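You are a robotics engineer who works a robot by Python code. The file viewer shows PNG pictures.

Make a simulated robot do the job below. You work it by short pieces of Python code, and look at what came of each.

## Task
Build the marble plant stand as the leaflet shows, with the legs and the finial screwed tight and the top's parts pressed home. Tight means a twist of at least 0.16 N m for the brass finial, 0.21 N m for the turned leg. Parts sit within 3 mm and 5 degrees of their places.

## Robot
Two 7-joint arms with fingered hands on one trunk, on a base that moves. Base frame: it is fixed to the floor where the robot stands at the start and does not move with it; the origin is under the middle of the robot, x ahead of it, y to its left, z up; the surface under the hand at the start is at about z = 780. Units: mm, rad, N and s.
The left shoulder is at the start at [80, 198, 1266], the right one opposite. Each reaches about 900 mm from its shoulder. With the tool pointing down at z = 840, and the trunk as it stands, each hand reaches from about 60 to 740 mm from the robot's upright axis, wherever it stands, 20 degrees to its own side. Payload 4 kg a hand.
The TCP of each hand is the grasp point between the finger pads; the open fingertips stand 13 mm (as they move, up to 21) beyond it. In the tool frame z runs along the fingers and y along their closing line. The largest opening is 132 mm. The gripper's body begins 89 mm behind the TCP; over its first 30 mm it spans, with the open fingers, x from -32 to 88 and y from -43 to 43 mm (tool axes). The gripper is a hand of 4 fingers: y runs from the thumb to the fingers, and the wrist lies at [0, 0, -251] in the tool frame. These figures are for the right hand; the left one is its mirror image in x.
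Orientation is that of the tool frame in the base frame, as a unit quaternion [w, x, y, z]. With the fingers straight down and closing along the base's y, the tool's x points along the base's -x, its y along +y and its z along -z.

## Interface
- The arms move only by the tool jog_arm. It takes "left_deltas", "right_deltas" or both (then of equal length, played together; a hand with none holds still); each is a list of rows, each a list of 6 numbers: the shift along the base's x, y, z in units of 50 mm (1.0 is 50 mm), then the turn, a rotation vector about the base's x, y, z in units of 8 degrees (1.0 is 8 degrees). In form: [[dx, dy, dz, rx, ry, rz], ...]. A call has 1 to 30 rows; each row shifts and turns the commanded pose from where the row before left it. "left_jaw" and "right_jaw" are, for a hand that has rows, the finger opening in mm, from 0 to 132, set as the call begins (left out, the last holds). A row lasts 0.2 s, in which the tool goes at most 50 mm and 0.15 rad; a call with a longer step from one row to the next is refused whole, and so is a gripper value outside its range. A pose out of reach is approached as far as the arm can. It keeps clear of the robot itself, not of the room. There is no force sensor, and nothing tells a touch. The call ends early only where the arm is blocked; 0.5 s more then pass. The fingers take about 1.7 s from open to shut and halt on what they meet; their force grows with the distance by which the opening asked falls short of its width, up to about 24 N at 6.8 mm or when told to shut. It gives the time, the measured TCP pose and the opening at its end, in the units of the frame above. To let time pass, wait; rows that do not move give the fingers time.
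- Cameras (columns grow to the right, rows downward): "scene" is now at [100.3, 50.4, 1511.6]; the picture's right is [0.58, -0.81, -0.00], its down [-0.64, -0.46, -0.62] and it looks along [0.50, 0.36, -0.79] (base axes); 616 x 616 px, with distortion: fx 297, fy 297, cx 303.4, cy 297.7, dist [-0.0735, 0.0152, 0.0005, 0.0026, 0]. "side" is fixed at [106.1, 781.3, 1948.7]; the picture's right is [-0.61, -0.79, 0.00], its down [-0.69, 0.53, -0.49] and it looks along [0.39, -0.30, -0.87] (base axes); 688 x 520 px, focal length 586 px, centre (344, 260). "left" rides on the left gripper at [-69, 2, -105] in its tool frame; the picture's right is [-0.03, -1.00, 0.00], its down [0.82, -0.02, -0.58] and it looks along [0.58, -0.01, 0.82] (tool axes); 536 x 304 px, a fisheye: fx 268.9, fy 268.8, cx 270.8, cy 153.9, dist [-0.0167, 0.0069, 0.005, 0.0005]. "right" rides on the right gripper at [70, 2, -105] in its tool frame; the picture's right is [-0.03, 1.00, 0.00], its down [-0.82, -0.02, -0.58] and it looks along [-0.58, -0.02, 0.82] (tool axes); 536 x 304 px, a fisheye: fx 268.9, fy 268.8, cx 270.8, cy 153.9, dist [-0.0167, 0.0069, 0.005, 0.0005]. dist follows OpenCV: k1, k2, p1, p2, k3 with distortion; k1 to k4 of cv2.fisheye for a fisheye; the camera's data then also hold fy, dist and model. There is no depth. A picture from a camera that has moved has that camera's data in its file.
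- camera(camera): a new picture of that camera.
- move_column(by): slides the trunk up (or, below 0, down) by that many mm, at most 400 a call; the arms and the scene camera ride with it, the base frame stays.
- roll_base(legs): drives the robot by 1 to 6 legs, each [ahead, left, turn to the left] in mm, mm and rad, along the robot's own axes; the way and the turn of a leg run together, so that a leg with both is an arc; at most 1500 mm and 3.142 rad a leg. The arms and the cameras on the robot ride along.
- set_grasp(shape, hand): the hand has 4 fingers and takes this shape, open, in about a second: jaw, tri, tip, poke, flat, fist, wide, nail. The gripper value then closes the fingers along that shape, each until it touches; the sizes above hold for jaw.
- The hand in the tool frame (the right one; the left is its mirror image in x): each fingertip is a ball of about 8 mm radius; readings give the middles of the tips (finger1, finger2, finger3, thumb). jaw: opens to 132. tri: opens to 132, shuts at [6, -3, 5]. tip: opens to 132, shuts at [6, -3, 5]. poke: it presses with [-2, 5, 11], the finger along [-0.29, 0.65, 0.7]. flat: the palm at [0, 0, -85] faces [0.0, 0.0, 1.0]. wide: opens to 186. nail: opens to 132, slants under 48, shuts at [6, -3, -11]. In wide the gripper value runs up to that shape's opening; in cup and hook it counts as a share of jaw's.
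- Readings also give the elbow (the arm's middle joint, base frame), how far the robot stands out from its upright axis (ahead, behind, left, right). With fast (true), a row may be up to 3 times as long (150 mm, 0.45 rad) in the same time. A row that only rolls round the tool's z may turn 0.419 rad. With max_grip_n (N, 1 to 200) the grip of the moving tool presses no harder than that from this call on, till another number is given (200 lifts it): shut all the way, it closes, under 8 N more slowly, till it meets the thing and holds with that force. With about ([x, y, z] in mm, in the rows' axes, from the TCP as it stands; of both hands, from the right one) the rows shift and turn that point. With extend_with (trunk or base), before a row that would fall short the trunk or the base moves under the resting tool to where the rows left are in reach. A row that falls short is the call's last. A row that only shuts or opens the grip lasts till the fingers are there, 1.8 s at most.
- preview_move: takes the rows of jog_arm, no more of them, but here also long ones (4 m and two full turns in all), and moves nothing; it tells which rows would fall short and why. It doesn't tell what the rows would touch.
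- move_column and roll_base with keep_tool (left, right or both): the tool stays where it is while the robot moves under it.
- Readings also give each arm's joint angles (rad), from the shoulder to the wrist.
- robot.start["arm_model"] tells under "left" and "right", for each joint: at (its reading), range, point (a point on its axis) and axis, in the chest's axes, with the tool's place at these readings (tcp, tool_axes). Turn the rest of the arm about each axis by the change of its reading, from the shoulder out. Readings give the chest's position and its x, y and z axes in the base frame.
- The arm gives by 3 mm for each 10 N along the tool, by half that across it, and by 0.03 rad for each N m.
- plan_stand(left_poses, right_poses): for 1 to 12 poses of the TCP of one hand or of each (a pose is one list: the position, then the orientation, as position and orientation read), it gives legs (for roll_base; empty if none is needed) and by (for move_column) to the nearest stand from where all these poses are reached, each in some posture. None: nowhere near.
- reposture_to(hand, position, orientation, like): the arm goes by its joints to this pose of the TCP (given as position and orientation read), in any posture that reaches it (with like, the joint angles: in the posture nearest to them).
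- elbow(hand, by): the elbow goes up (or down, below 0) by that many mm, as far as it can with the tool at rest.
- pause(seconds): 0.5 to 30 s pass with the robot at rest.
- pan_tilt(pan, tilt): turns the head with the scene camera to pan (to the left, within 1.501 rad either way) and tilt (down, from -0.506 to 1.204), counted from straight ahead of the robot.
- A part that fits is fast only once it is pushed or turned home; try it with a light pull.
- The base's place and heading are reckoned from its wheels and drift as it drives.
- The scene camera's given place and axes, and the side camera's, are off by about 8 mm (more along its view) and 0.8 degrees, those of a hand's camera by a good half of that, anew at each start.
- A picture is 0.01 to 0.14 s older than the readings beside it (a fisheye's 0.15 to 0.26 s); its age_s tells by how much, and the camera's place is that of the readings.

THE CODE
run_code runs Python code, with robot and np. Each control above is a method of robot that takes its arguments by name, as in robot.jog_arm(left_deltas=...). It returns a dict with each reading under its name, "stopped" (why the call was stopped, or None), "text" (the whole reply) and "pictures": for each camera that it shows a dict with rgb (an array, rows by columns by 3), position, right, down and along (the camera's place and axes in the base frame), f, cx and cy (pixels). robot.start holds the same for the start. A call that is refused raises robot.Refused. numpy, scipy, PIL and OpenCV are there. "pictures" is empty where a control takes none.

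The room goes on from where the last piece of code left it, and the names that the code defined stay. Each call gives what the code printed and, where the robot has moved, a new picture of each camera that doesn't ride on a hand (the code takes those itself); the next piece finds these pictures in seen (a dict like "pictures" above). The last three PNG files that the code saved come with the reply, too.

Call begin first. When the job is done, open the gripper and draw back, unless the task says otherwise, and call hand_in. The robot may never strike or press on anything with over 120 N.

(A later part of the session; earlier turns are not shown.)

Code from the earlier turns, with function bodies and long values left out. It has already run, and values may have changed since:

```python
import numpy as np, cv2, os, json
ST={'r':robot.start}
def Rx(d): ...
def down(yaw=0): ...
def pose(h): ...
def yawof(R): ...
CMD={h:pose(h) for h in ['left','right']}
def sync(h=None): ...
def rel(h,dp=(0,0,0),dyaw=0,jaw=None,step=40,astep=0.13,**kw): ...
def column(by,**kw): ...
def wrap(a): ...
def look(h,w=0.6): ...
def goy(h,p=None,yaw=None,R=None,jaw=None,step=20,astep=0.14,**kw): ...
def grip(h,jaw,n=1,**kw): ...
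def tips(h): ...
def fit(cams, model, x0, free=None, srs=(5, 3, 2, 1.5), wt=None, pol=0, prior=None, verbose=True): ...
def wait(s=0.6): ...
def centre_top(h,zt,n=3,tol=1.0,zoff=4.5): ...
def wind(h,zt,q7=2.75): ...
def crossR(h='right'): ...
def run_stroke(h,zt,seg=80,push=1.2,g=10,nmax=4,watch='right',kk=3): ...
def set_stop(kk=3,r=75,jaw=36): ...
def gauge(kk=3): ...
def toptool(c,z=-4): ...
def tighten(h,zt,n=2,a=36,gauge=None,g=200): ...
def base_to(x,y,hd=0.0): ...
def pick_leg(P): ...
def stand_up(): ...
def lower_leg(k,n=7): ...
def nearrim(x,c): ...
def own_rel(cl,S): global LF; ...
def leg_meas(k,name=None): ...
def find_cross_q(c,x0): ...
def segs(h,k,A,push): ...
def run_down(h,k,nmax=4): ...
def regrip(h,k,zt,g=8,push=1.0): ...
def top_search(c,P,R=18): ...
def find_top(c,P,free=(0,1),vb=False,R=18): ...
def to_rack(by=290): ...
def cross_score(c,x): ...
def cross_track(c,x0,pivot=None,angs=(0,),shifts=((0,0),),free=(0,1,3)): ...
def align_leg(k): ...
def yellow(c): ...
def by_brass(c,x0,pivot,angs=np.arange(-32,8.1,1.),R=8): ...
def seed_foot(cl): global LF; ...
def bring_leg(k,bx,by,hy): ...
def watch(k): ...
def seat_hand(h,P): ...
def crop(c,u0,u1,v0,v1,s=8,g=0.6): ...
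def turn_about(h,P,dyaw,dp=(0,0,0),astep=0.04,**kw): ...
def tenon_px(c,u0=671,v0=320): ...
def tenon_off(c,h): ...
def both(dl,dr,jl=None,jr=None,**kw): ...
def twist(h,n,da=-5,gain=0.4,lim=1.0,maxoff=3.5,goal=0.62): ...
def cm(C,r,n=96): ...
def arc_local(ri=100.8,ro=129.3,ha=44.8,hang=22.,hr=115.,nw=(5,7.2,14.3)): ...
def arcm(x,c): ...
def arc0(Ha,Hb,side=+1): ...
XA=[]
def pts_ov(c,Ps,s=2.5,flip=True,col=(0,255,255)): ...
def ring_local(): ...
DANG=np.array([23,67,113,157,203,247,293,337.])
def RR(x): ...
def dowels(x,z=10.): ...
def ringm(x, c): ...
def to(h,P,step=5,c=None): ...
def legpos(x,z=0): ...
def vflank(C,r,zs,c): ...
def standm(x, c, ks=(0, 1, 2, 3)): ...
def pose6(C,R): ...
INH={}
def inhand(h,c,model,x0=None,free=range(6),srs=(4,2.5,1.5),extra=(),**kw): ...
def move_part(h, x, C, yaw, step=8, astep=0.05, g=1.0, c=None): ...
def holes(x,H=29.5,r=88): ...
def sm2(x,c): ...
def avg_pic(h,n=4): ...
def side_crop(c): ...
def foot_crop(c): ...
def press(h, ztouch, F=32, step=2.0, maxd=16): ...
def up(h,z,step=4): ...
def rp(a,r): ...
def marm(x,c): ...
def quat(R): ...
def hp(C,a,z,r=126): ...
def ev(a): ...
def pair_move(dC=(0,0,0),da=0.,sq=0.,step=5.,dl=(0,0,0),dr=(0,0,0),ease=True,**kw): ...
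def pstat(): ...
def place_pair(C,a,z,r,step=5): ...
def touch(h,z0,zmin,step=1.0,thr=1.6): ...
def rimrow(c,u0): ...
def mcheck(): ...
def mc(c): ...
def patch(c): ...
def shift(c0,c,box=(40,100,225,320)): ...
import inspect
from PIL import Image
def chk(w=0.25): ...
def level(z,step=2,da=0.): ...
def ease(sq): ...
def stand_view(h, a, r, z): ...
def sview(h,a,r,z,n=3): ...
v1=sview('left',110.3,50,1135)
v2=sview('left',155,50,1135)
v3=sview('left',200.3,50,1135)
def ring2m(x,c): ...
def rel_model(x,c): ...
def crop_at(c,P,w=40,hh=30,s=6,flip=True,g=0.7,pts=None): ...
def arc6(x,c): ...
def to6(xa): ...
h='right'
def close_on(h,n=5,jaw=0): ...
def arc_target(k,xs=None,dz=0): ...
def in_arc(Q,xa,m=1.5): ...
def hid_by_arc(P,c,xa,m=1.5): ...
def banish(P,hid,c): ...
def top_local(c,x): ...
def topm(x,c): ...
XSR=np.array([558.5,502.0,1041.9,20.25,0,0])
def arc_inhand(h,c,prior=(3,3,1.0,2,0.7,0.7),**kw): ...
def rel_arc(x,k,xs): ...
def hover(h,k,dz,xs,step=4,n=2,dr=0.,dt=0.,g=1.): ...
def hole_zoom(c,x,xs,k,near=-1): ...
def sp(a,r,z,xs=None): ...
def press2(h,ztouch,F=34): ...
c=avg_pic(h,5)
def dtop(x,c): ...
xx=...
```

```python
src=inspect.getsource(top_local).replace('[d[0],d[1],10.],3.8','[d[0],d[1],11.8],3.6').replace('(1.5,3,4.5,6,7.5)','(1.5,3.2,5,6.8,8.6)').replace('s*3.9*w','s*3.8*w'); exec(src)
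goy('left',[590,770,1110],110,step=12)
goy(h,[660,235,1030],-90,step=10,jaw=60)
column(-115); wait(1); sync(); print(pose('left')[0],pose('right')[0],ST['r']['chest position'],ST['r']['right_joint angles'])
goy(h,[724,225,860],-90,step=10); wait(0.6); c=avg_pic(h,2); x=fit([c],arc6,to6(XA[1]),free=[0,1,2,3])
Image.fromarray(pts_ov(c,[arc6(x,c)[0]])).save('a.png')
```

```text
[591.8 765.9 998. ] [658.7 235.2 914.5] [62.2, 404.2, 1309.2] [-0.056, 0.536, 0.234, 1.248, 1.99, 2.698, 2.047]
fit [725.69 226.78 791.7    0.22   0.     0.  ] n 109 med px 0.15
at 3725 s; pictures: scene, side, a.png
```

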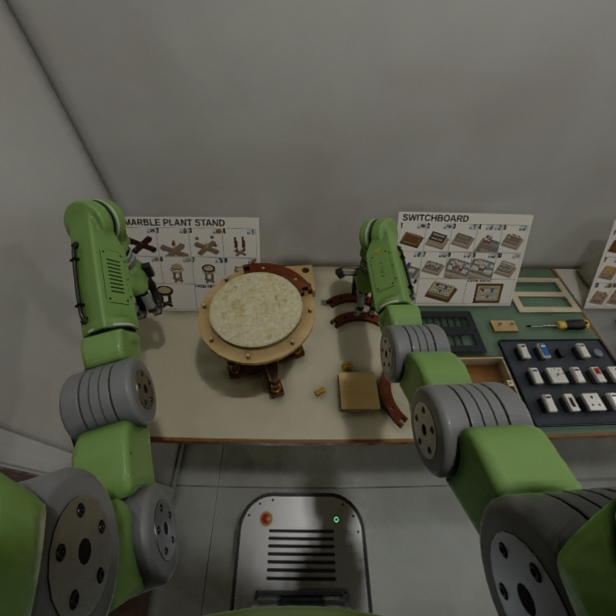

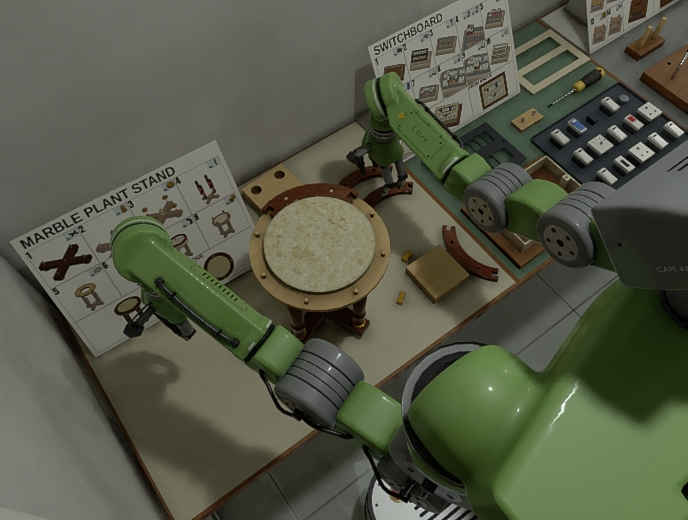

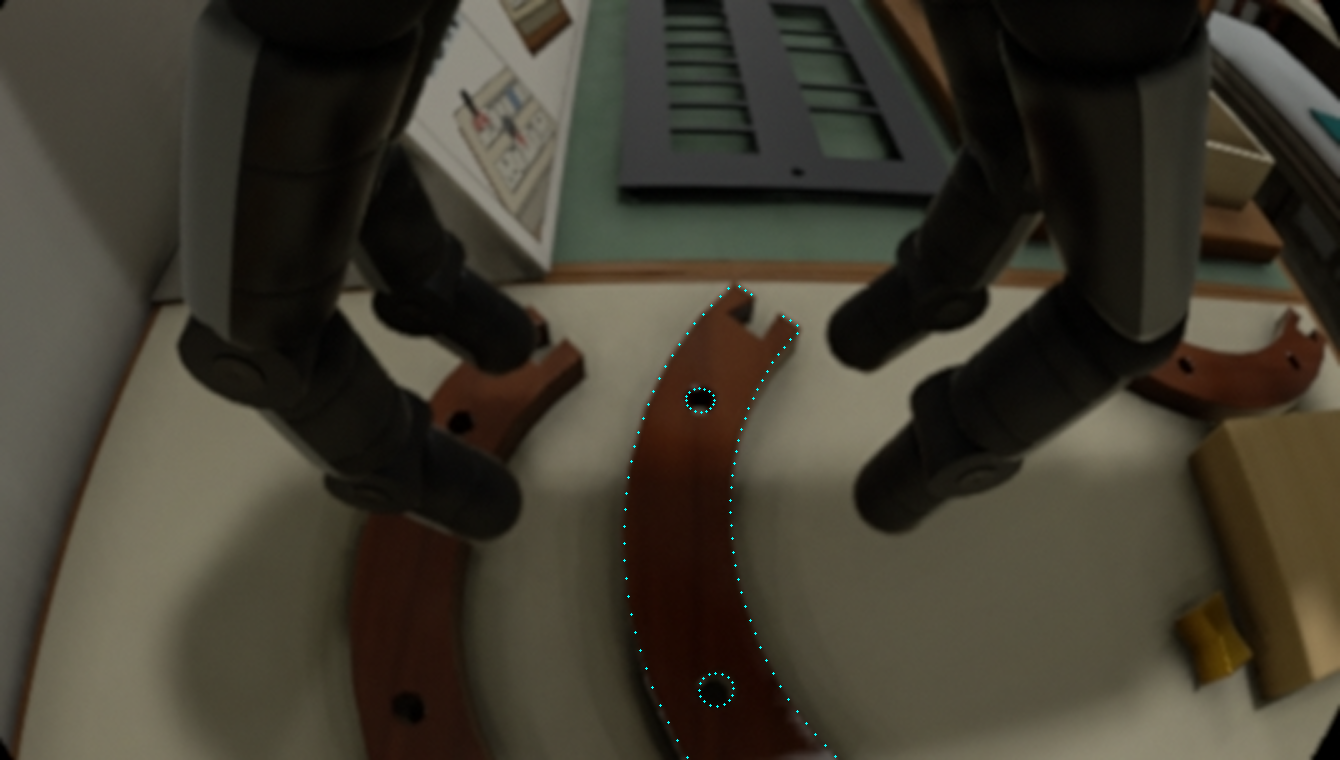

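```python
def pick_arc(h,x,yaw_off,relz=6.7):
    goy(h,[x[0],x[1],830],x[3]+yaw_off,jaw=46,step=8,max_grip_n=5); wait(1.0)
    for z in (812,801,None):
        c=look(h); x=fit([c],arc6,x,free=[0,1,2,3],verbose=False); C=x[:3]-1.4*ev(x[3]); C[2]=z if z else np.clip(x[2]+relz,797.5,800.5)
        dy=wrap(x[3]+yaw_off-yawof(c['kR'])); rel(h,C-c['kp'],dyaw=dy,step=4 if z==812 else 2)
    c=look(h); x=fit([c],arc6,x,free=[0,1,2,3]); r=c['kR'].T@(x[:3]-c['kp']); print(c['kp'],'rel',np.round(r,2))
    if abs(r[2]-relz)>0.6:
        rel(h,[0,0,relz-r[2]],step=1); c=look(h); x=fit([c],arc6,x,free=[0,1,2,3]); r=c['kR'].T@(x[:3]-c['kp']); print(c['kp'],'rel',np.round(r,2))
    print(close_on(h,5,15)); c=look(h); x=inhand(h,c,arc6,x,prior=(3,3,1,2,0.7,0.7))
    rel(h,[0,0,14],step=2); c=avg_pic(h,2) if wait(1.5) else None; x=arc_inhand(h,c); print(c['kp'],INH[h][0],ST['r'][h+'_width'])
    return c,x
c,x=pick_arc(h,x,-90)
Image.fromarray(pts_ov(c,[arc6(x,c)[0]])).save('a.png')
```

```text
fit [724.24 227.87 792.64   0.14   0.     0.  ] n 94 med px 0.17
[722.76 227.11 798.92] rel [0.75 1.51 6.27]
[26.9, 26.9, 26.9]
fit [724.76 227.16 796.33  -0.24   1.22  -0.24] n 68 med px 0.19
fit [723.65 226.42 808.82   0.09  -0.01  -1.03] n 85 med px 0.19
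[721.87 225.33 813.87] [1.07 1.79 5.05] 26.9
at 3740 s; pictures: scene, side, a.png
```

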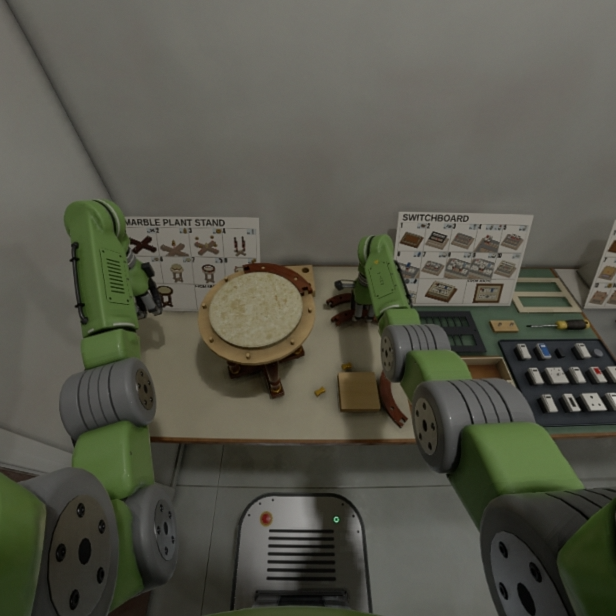

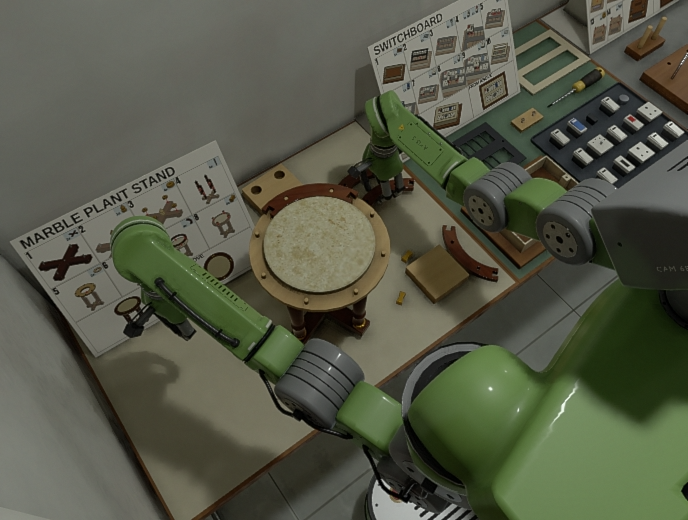

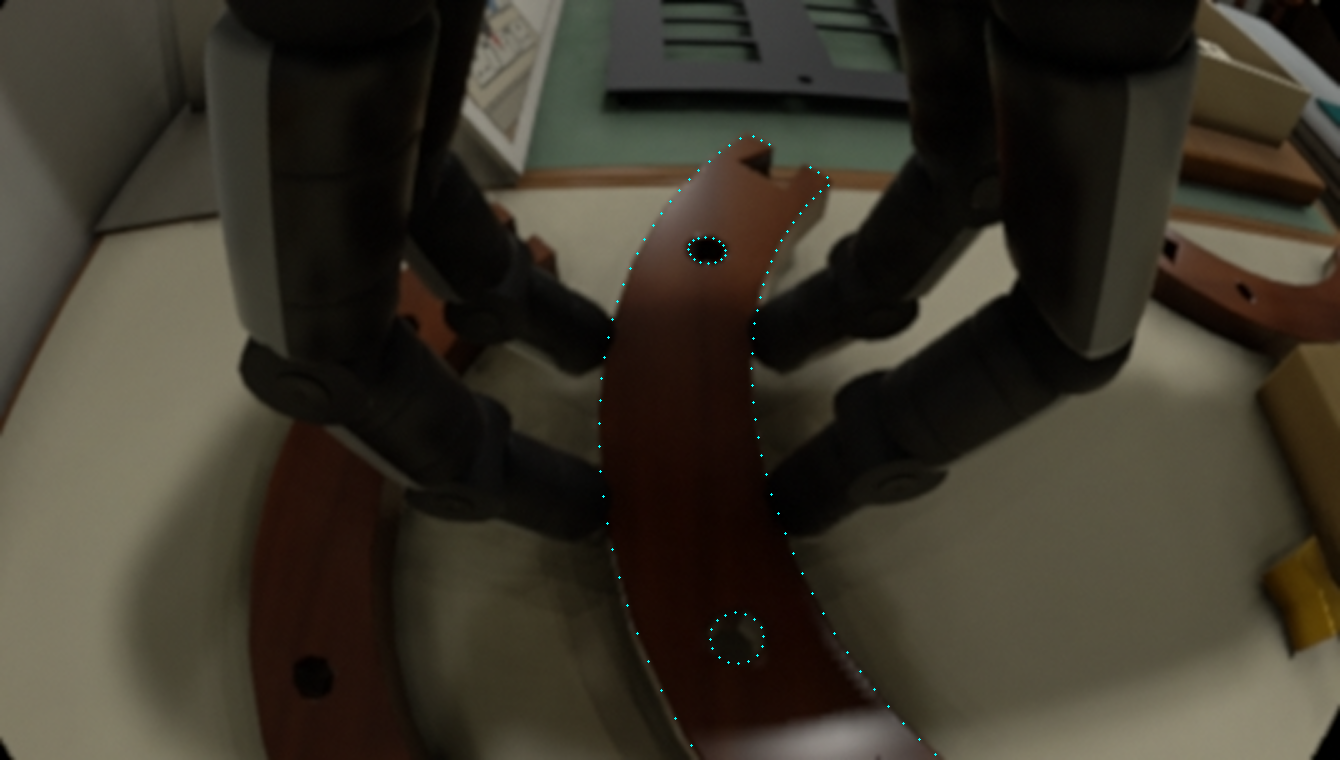

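```python
rel(h,[-20,0,60],step=6); goy(h,[650,235,980],-90,step=9)
column(120); wait(0.8); sync(); print(pose(h)[0],pose('left')[0])
goy(h,[620,260,1100],0,step=9,astep=0.08); goy(h,[600,330,1100],65.3,step=9,astep=0.08)
c=look(h); x=arc_inhand(h,c)
def survey(h,k,offs=(-85,-48),dz=32):
    out=[]
    for dr in offs:
        c,x=hover(h,k,dz,XSR,step=9,n=1,dr=dr); c['arcs']=[x]; xs=fit([c],topm,XSR,free=[0,1,2,3]); out.append((c,xs))
    return out
sv=survey(h,135)
Image.fromarray(np.vstack([pts_ov(c,[topm(xs,c)[0]]) for c,xs in sv])).save('a.png')
```

```text
[ 652.   235.7 1101.1] [ 592.5  767.9 1115.2]
fit [ 596.54  329.37 1091.3   154.96   -0.36   -0.05] n 81 med px 0.25
arc vs place [r,t,z,yaw,tilt r,tilt t] [-85.9    0.29  33.84   0.4    0.05  -0.58] inhand [1.2 1.1 5.4]
fit [ 558.5   502.49 1041.23   20.73    0.      0.  ] n 153 med px 0.23
arc vs place [r,t,z,yaw,tilt r,tilt t] [-47.72   0.73  33.46   0.19  -0.04  -0.44] inhand [0.9 1.6 5.3]
fit [ 557.84  502.04 1040.83   20.83    0.      0.  ] n 148 med px 0.23
at 3768 s; pictures: scene, side, a.png
```

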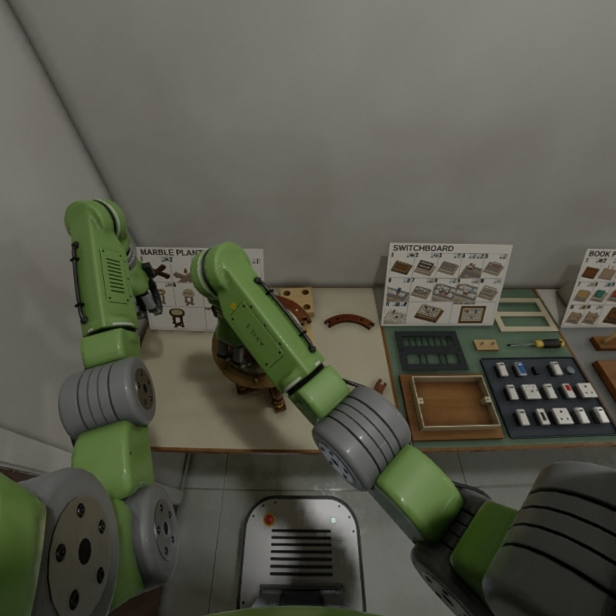

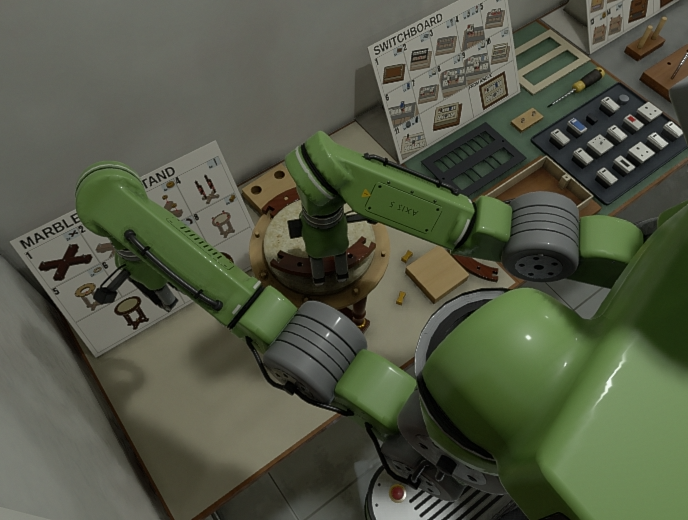

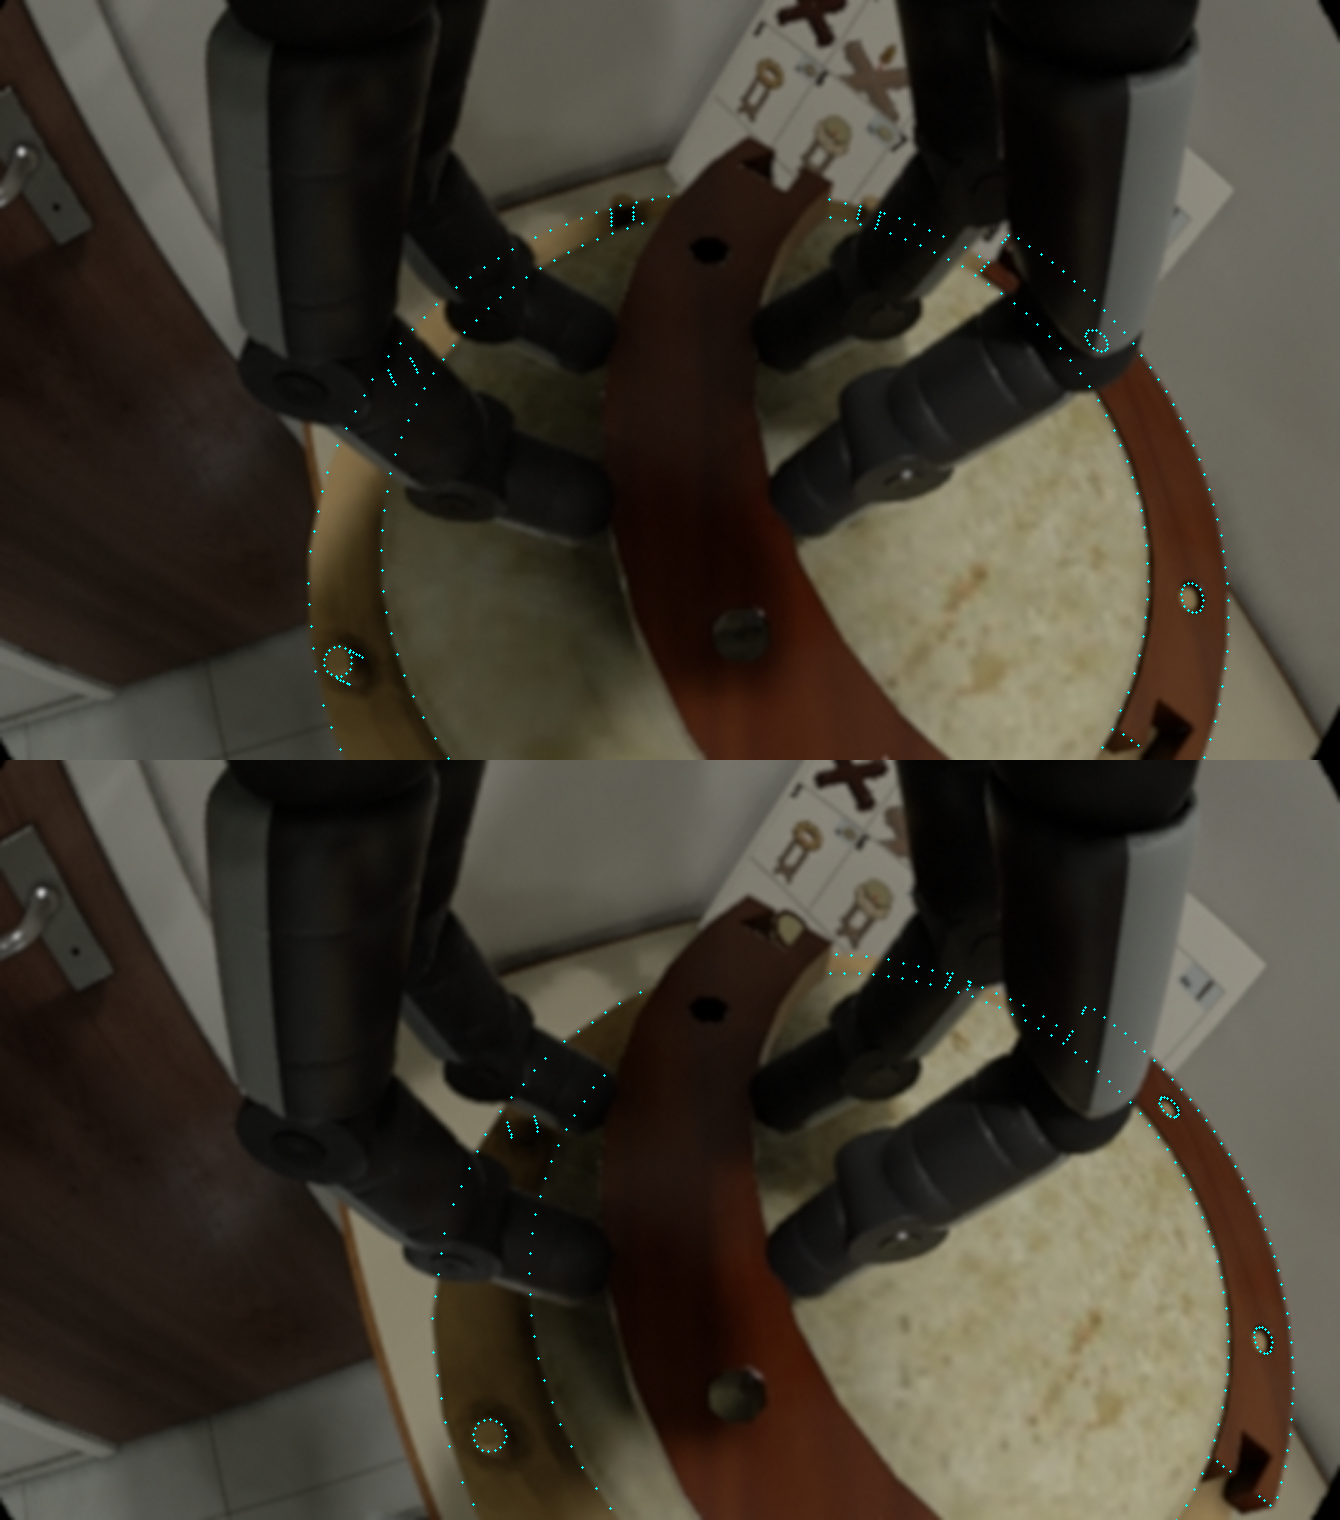

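```python
XSR=np.array([558.1,502.2,1041.4,20.65,0,0])
exec(inspect.getsource(hole_zoom).replace('xs[2]+10','xs[2]+11.8'))
c,x=hover(h,135,24,XSR,step=7,n=1); c,x=hover(h,135,16.5,XSR,step=2.5,n=2)
c=avg_pic(h,8); x=arc_inhand(h,c); print(rel_arc(x,135,XSR),c['kp'])
Image.fromarray(np.vstack([pts_ov(c,[arc6(x,c)[0]])[:,:1152],hole_zoom(c,x,XSR,135,near=1)])).save('a.png')
```

```text
arc vs place [r,t,z,yaw,tilt r,tilt t] [-1.13 -1.   22.71 -0.21  0.39  0.97] inhand [0.9 1.7 5.4]
arc vs place [r,t,z,yaw,tilt r,tilt t] [-0.48 -0.82 16.41  0.55 -0.42 -0.28] inhand [1.3 1.7 5.1]
fit [ 454.11  550.17 1071.88  156.18    0.47    0.13] n 73 med px 0.14
[-0.48 -0.83 16.48  0.53 -0.37 -0.31] [ 456.09  550.62 1076.95]
at 3774 s; pictures: scene, side, a.png
```

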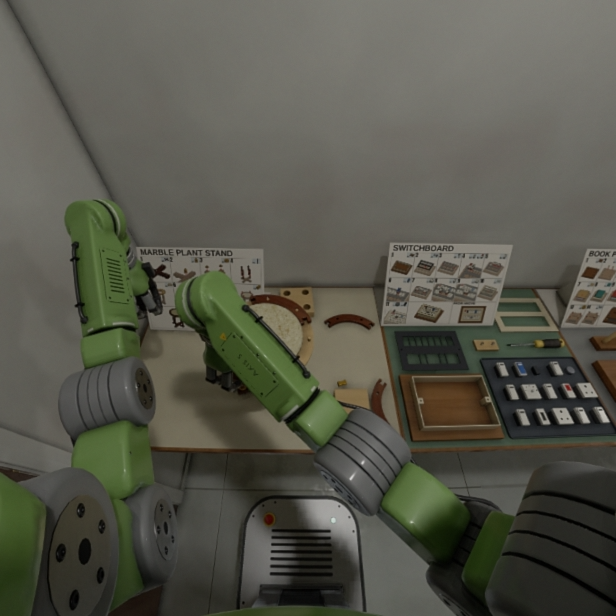

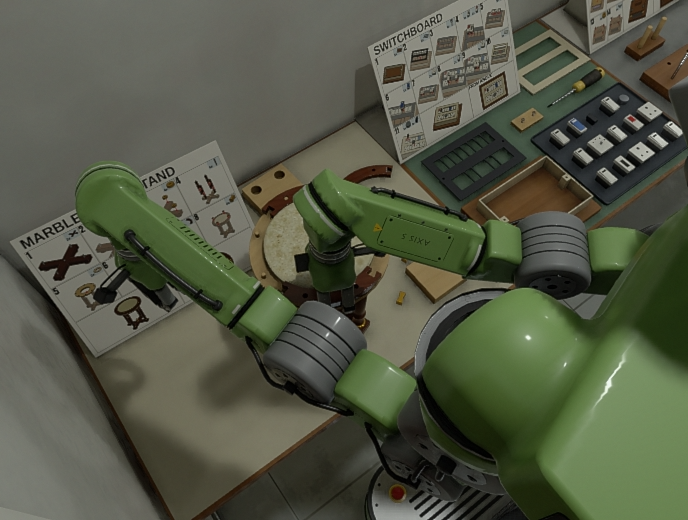

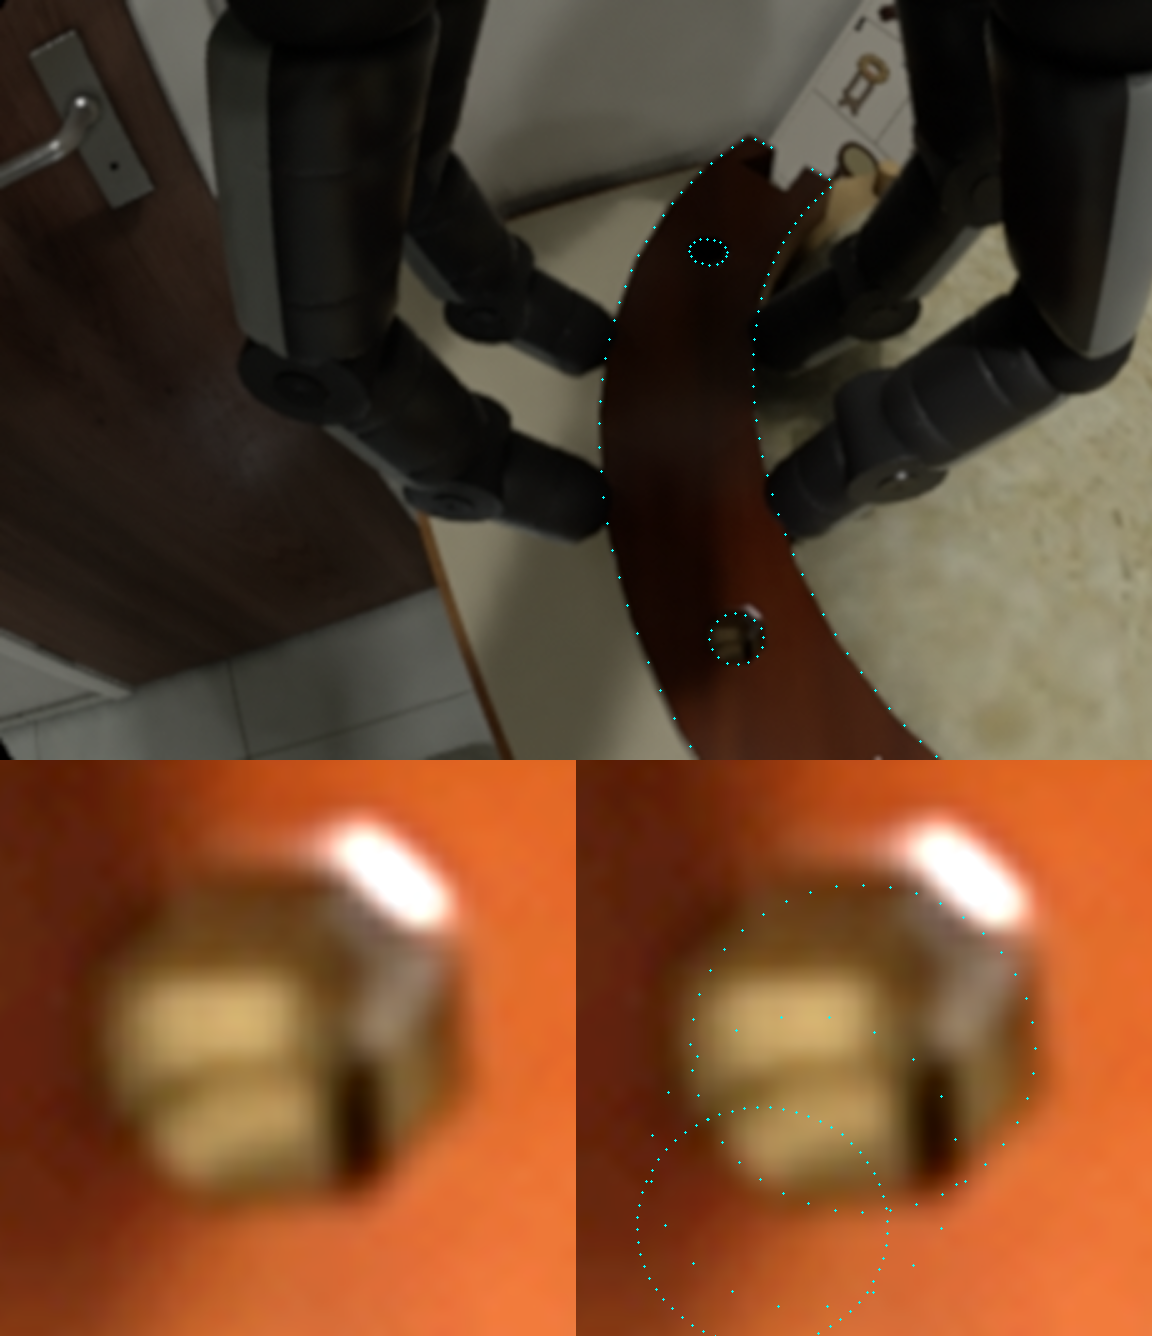

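```python
def lower_arc(h,k,xs,n=7,zstop=1071.0):
    c=look(h,0); e0=c['kp'][2]-CMD[h][0][2]
    for i in range(n):
        rel(h,[0,0,-1.2],step=0.6); c=look(h,0.4); x=arc_inhand(h,c,verbose=False); lag=c['kp'][2]-CMD[h][0][2]-e0
        print(np.round(c['kp'],1),'lag %.1f'%lag,rel_arc(x,k,xs),np.round(INH[h][0],1),ST['r'][h+'_width'])
        if lag>1.8: break
    return c,x
c,x=hover(h,135,15.5,XSR,step=1,n=1,dr=0.0,dt=-0.7)
c,x=lower_arc(h,135,XSR)
c=avg_pic(h,8); x=arc_inhand(h,c); print(rel_arc(x,135,XSR),c['kp'])
Image.fromarray(np.vstack([pts_ov(c,[arc6(x,c)[0]])[:,:1152],hole_zoom(c,x,XSR,135,near=1)])).save('a.png')
```

```text
arc vs place [r,t,z,yaw,tilt r,tilt t] [ 0.73 -0.9  14.59 -0.1   0.04  0.19] inhand [1.2 1.7 5. ]
[ 453.   551.4 1075.1] lag 1.3 [ 2.62 -0.21 14.73 -0.15  0.13  0.28] [1.3 1.7 4.9] 27.5
[ 454.8  551.2 1072.8] lag 0.2 [ 0.93 -1.03 12.56 -0.34  0.55  0.46] [1.  1.7 4.8] 27.5
[ 454.7  552.3 1072.9] lag 1.4 [ 1.57 -1.94 12.87 -0.4   0.72  0.2 ] [1.1 1.8 4.6] 27.5
[ 455.1  550.1 1071.7] lag 1.5 [ 0.15 -0.16 11.35 -0.11  0.96  1.13] [1.  1.6 4.9] 27.5
[ 454.6  550.  1071.1] lag 2.1 [ 0.52 -0.14 10.8  -0.12  1.34  1.76] [0.8 1.6 4.9] 27.7
fit [ 452.89  549.88 1066.29  155.53   -1.99   -1.05] n 75 med px 0.16
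[ 0.51 -0.06 10.89 -0.12  1.38  1.78] [ 454.55  550.05 1071.12]
at 3784 s; pictures: scene, side, a.png
```

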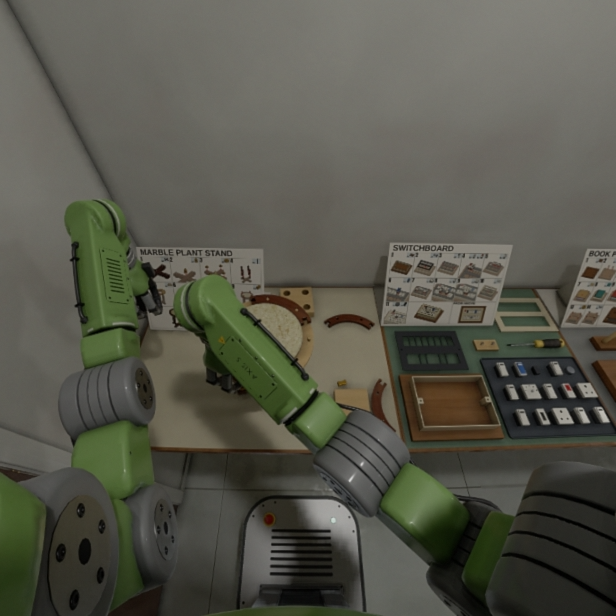

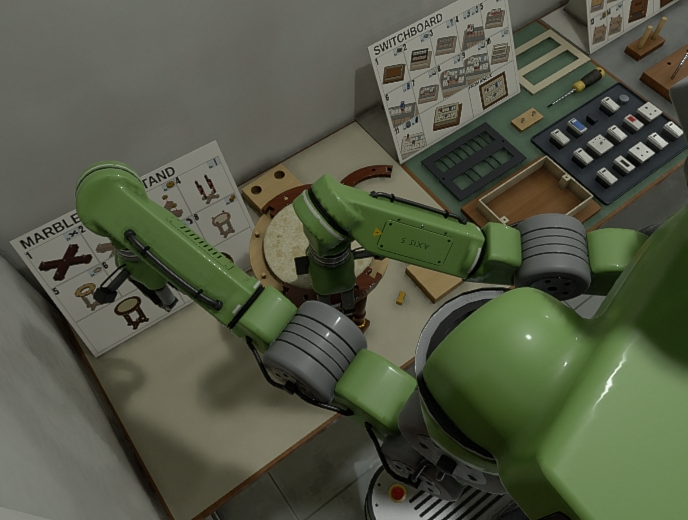

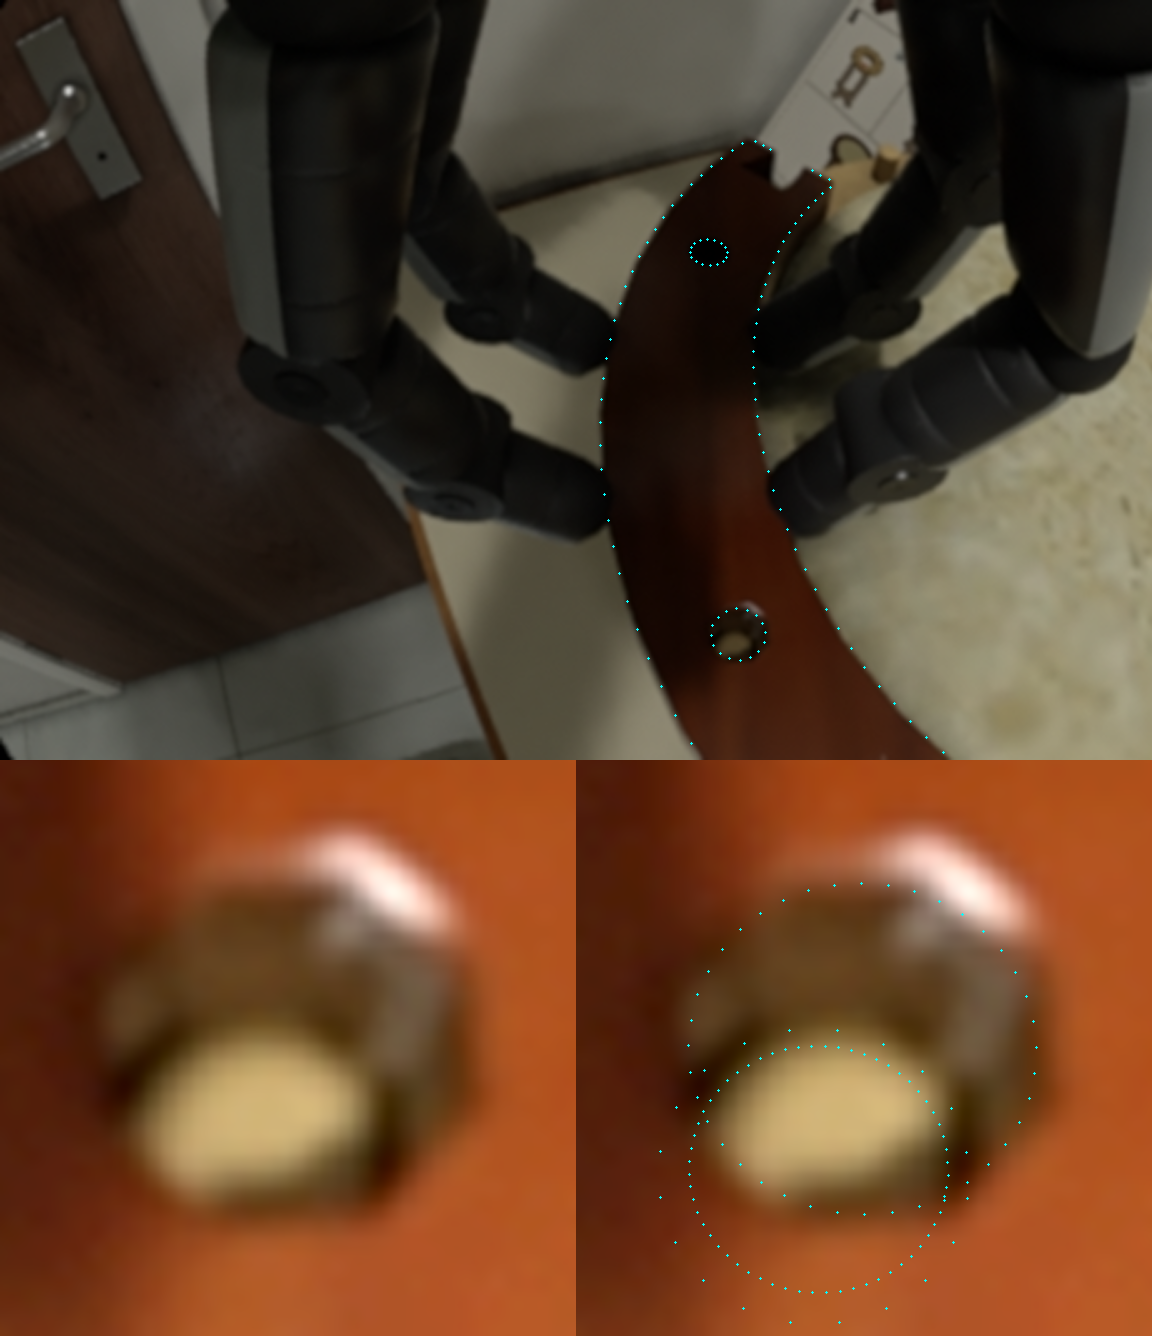

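```python
rel(h,[0,0,1.2],step=0.4); c=avg_pic(h,2) if wait(0.3) else None; x=arc_inhand(h,c); print(rel_arc(x,135,XSR),c['kp'])
grip(h,35,max_grip_n=5); wait(1.0); c=avg_pic(h,6); print(ST['r']['right_width'])
x0=np.r_[arc_target(135,XSR),0,0]
for dz in (0,5,10):
    xx=fit([c],arc6,x0+[0,0,dz,0,0,0],srs=(3,2,1.5),prior=(2,2,3,1,0.5,0.5)); print(rel_arc(xx,135,XSR))
Image.fromarray(np.vstack([pts_ov(c,[arc6(x0,c)[0]])[:,:1152],hole_zoom(c,x0,XSR,135,near=1)])).save('a.png')
```

```text
fit [ 453.06  549.86 1066.16  155.5    -1.02   -0.55] n 73 med px 0.17
[ 0.35 -0.12 10.76 -0.15  0.7   0.92] [ 454.66  550.11 1071.13]
34.4
fit [ 455.28  550.29 1054.62  154.99    0.71    0.9 ] n 89 med px 0.28
[-1.5  -1.42 -0.78 -0.66 -0.28 -1.11]
fit [ 455.13  549.72 1057.13  154.8    -1.24    0.05] n 93 med px 0.25
[-1.6  -0.83  1.73 -0.85  1.15  0.47]
fit [ 454.62  549.9  1060.2   155.88    3.53   -0.06] n 57 med px 0.35
[-1.06 -0.79  4.8   0.23 -3.24 -1.41]
at 3788 s; pictures: scene, side, a.png
```

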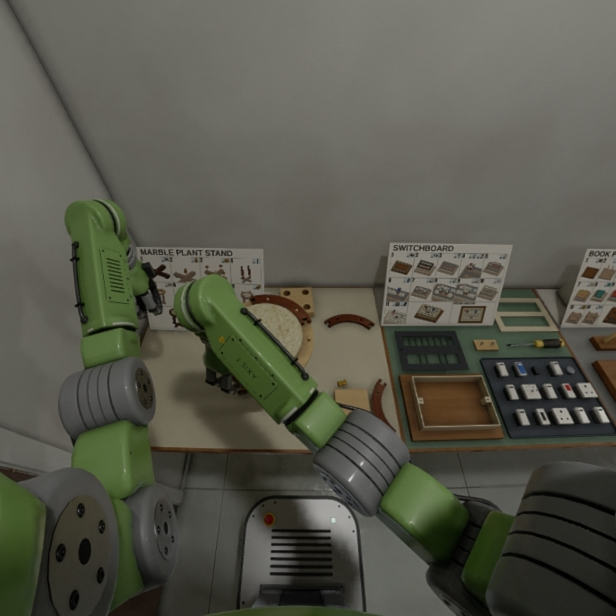

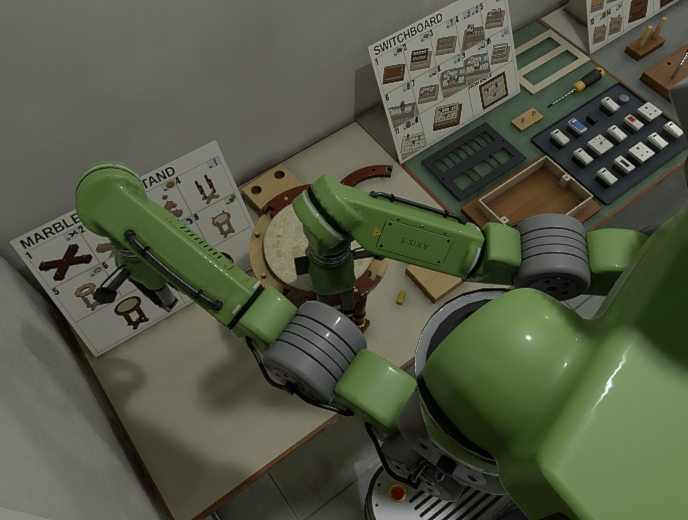

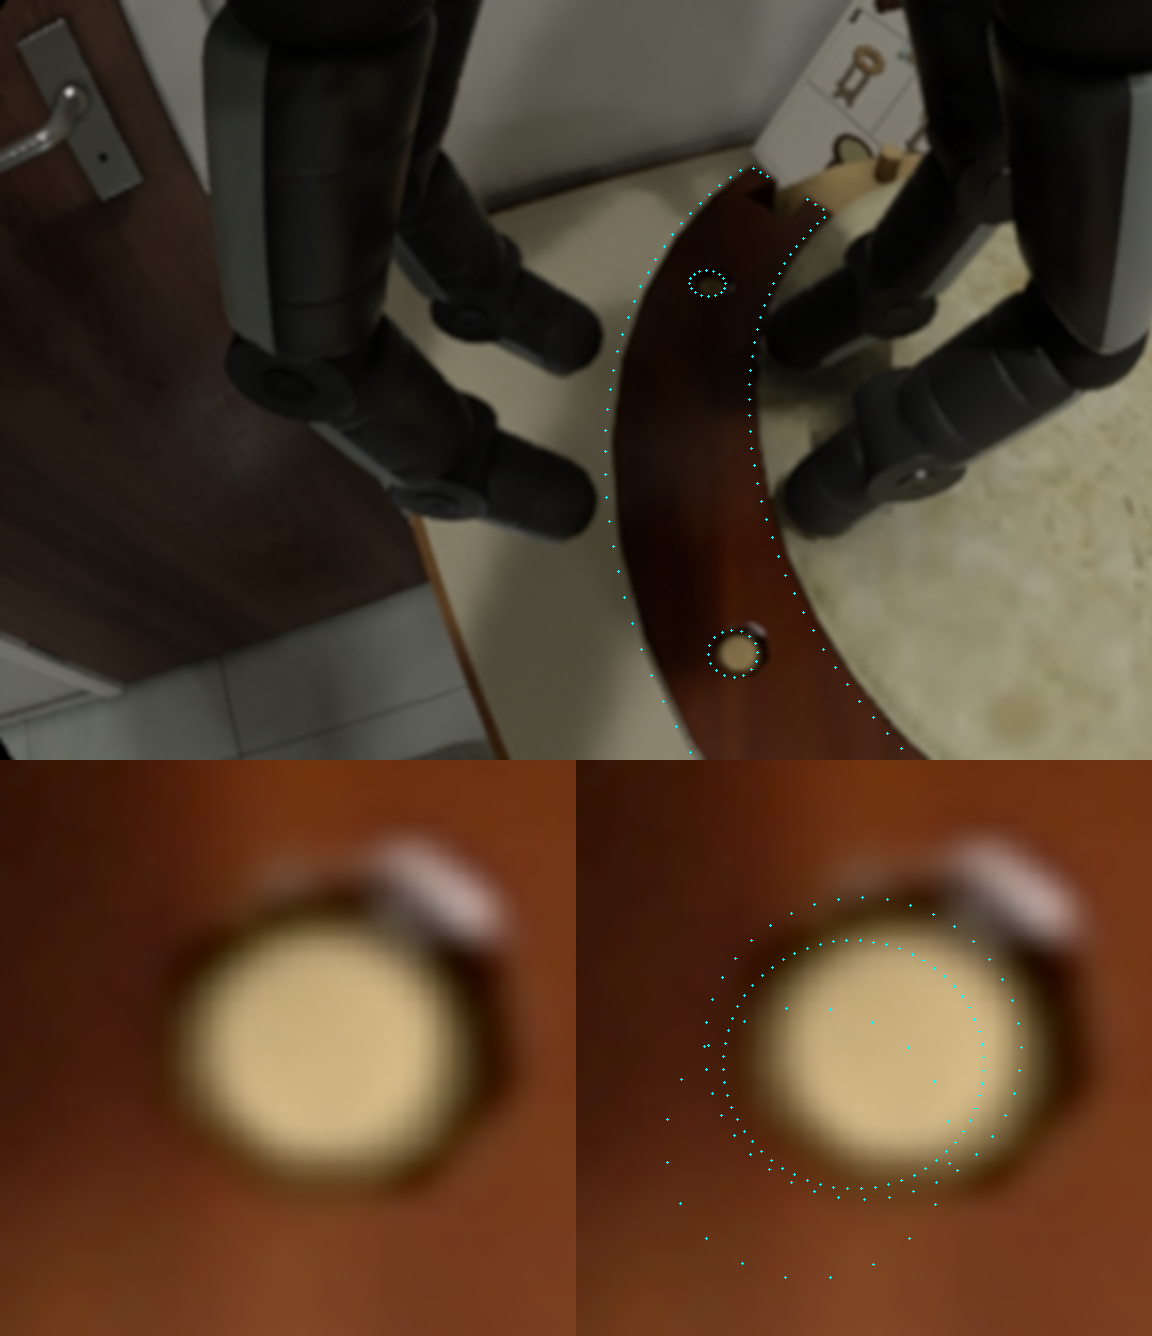

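```python
up(h,1090); grip(h,132,max_grip_n=10); wait(1)
def end_pose(aend,sgn,gap,z,xs=None):
    # aend: ring angle of the arc's end; sgn: +1 if the free side lies toward larger angles
    xs=XSR if xs is None else xs; a=xs[3]+aend; n=sgn*ev(a+90); E=np.array([xs[0],xs[1],z])+115*ev(a)
    return E+(6.3+gap-74)*n+18*ev(a),n
P,n=end_pose(180,1,6,1090); print(P)
goy(h,P,XSR[3],step=8); wait(0.5); c=avg_pic(h,2); PLACED=[-45,135]; xs=fit([c],topm,XSR,free=[0,1,2,3]); print(tips(h).tolist())
Image.fromarray(pts_ov(c,[topm(xs,c)[0]])).save('a.png')
```

```text
[ 411.89  513.03 1090.  ]
fit [ 559.22  501.87 1041.11   20.76    0.      0.  ] n 187 med px 0.21
[[18.3, 74.1, 5.0], [-18.6, 74.8, 5.3], [-18.1, -73.5, 5.5], [18.3, -74.5, 5.0]]
at 3794 s; pictures: scene, side, a.png
```

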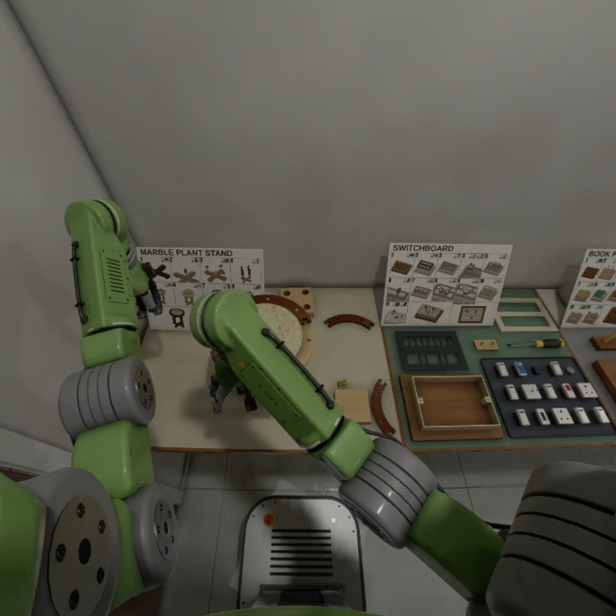

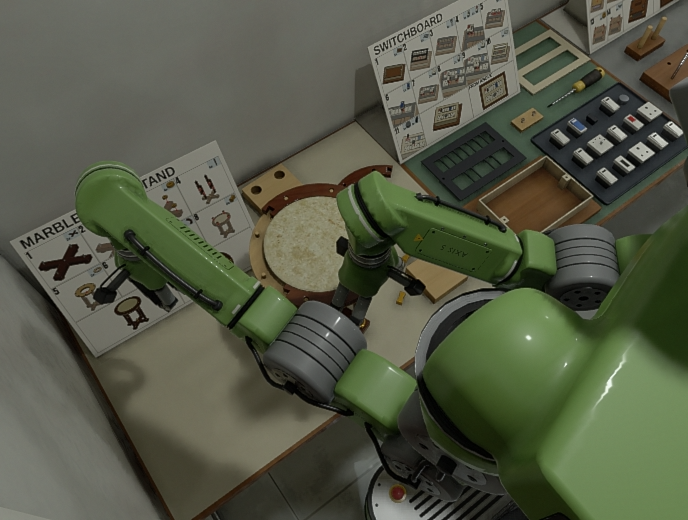

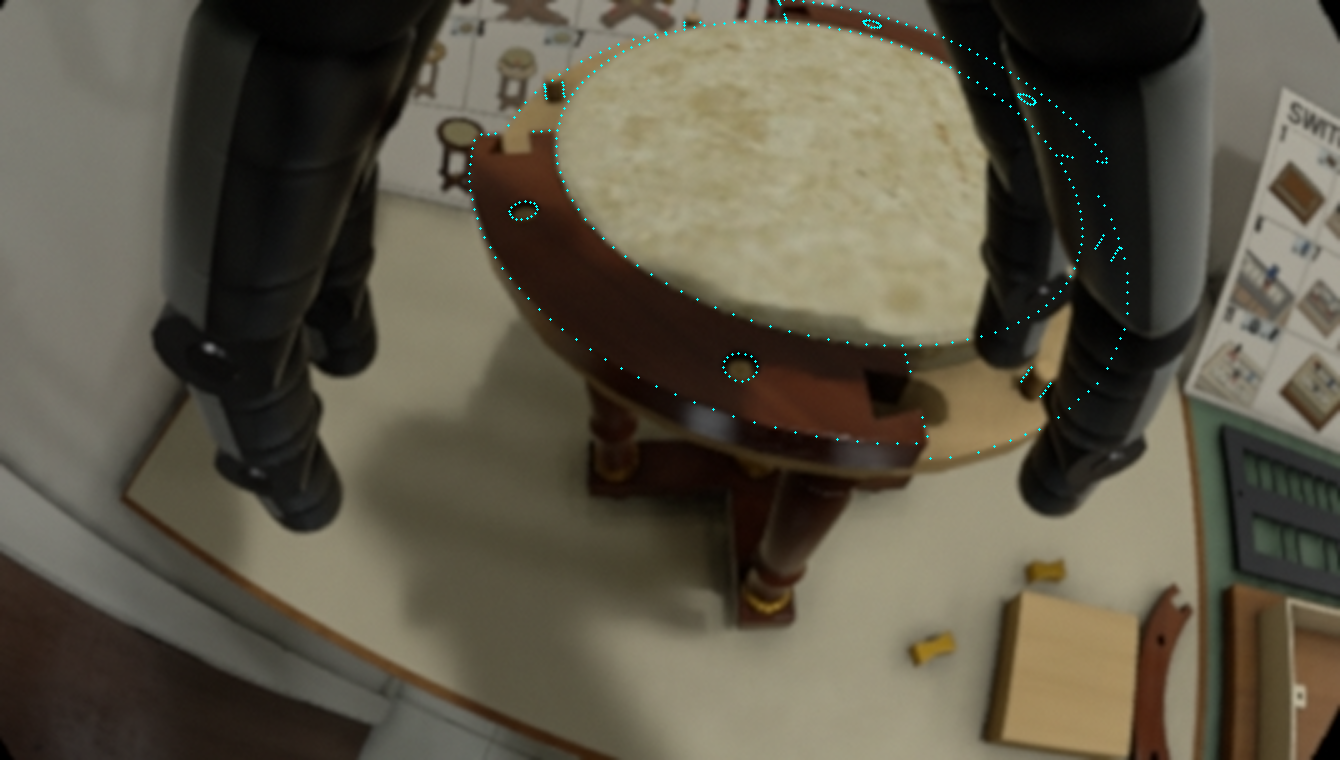

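```python
def pull_test(h,aend,sgn,xs,k,push=3.5,lift=6):
    P,n=end_pose(aend,sgn,5,1075,xs); to(h,P,step=4); P[2]=1058.5; to(h,P,step=2); to(h,P,step=1); wait(0.4)
    c0=avg_pic(h,3); k0=c0['kp']; print('start',np.round(k0-P,1))
    rel(h,-(5+push)*n,step=0.8); wait(0.4); c1=avg_pic(h,3); print('pushed, moved',np.round((c1['kp']-k0)@-n,1),tips(h).tolist())
    rel(h,[0,0,lift],step=0.7); wait(0.4); c2=avg_pic(h,3); print('lifted',np.round(c2['kp']-c1['kp'],1),tips(h).tolist())
    rel(h,[0,0,-lift*0.6],step=0.8); rel(h,(5+push)*n,step=1); wait(0.3); c3=avg_pic(h,3); up(h,1090)
    a=xs[3]+aend-sgn*10; Q=np.array([xs[0],xs[1],1050])+115*ev(a)
    return [c0,c1,c2,c3],np.vstack([np.hstack([crop_at(c,Q,66,40,5,g=0.55) for c in cc]) for cc in ((c0,c1),(c2,c3))])
cs,im=pull_test(h,180,1,xs,135)
Image.fromarray(im).save('a.png')
```

```text
start [-0.4 -0.5 -0.9]
pushed, moved 9.6 [[18.3, 74.1, 5.0], [-18.6, 74.8, 5.3], [-18.5, -74.8, 4.4], [18.3, -74.5, 5.0]]
lifted [ 0.6 -0.9  5.7] [[18.3, 74.1, 5.0], [-18.6, 74.8, 5.3], [-17.8, -74.0, 4.7], [18.3, -74.5, 5.0]]
at 3813 s; pictures: scene, side, a.png
```

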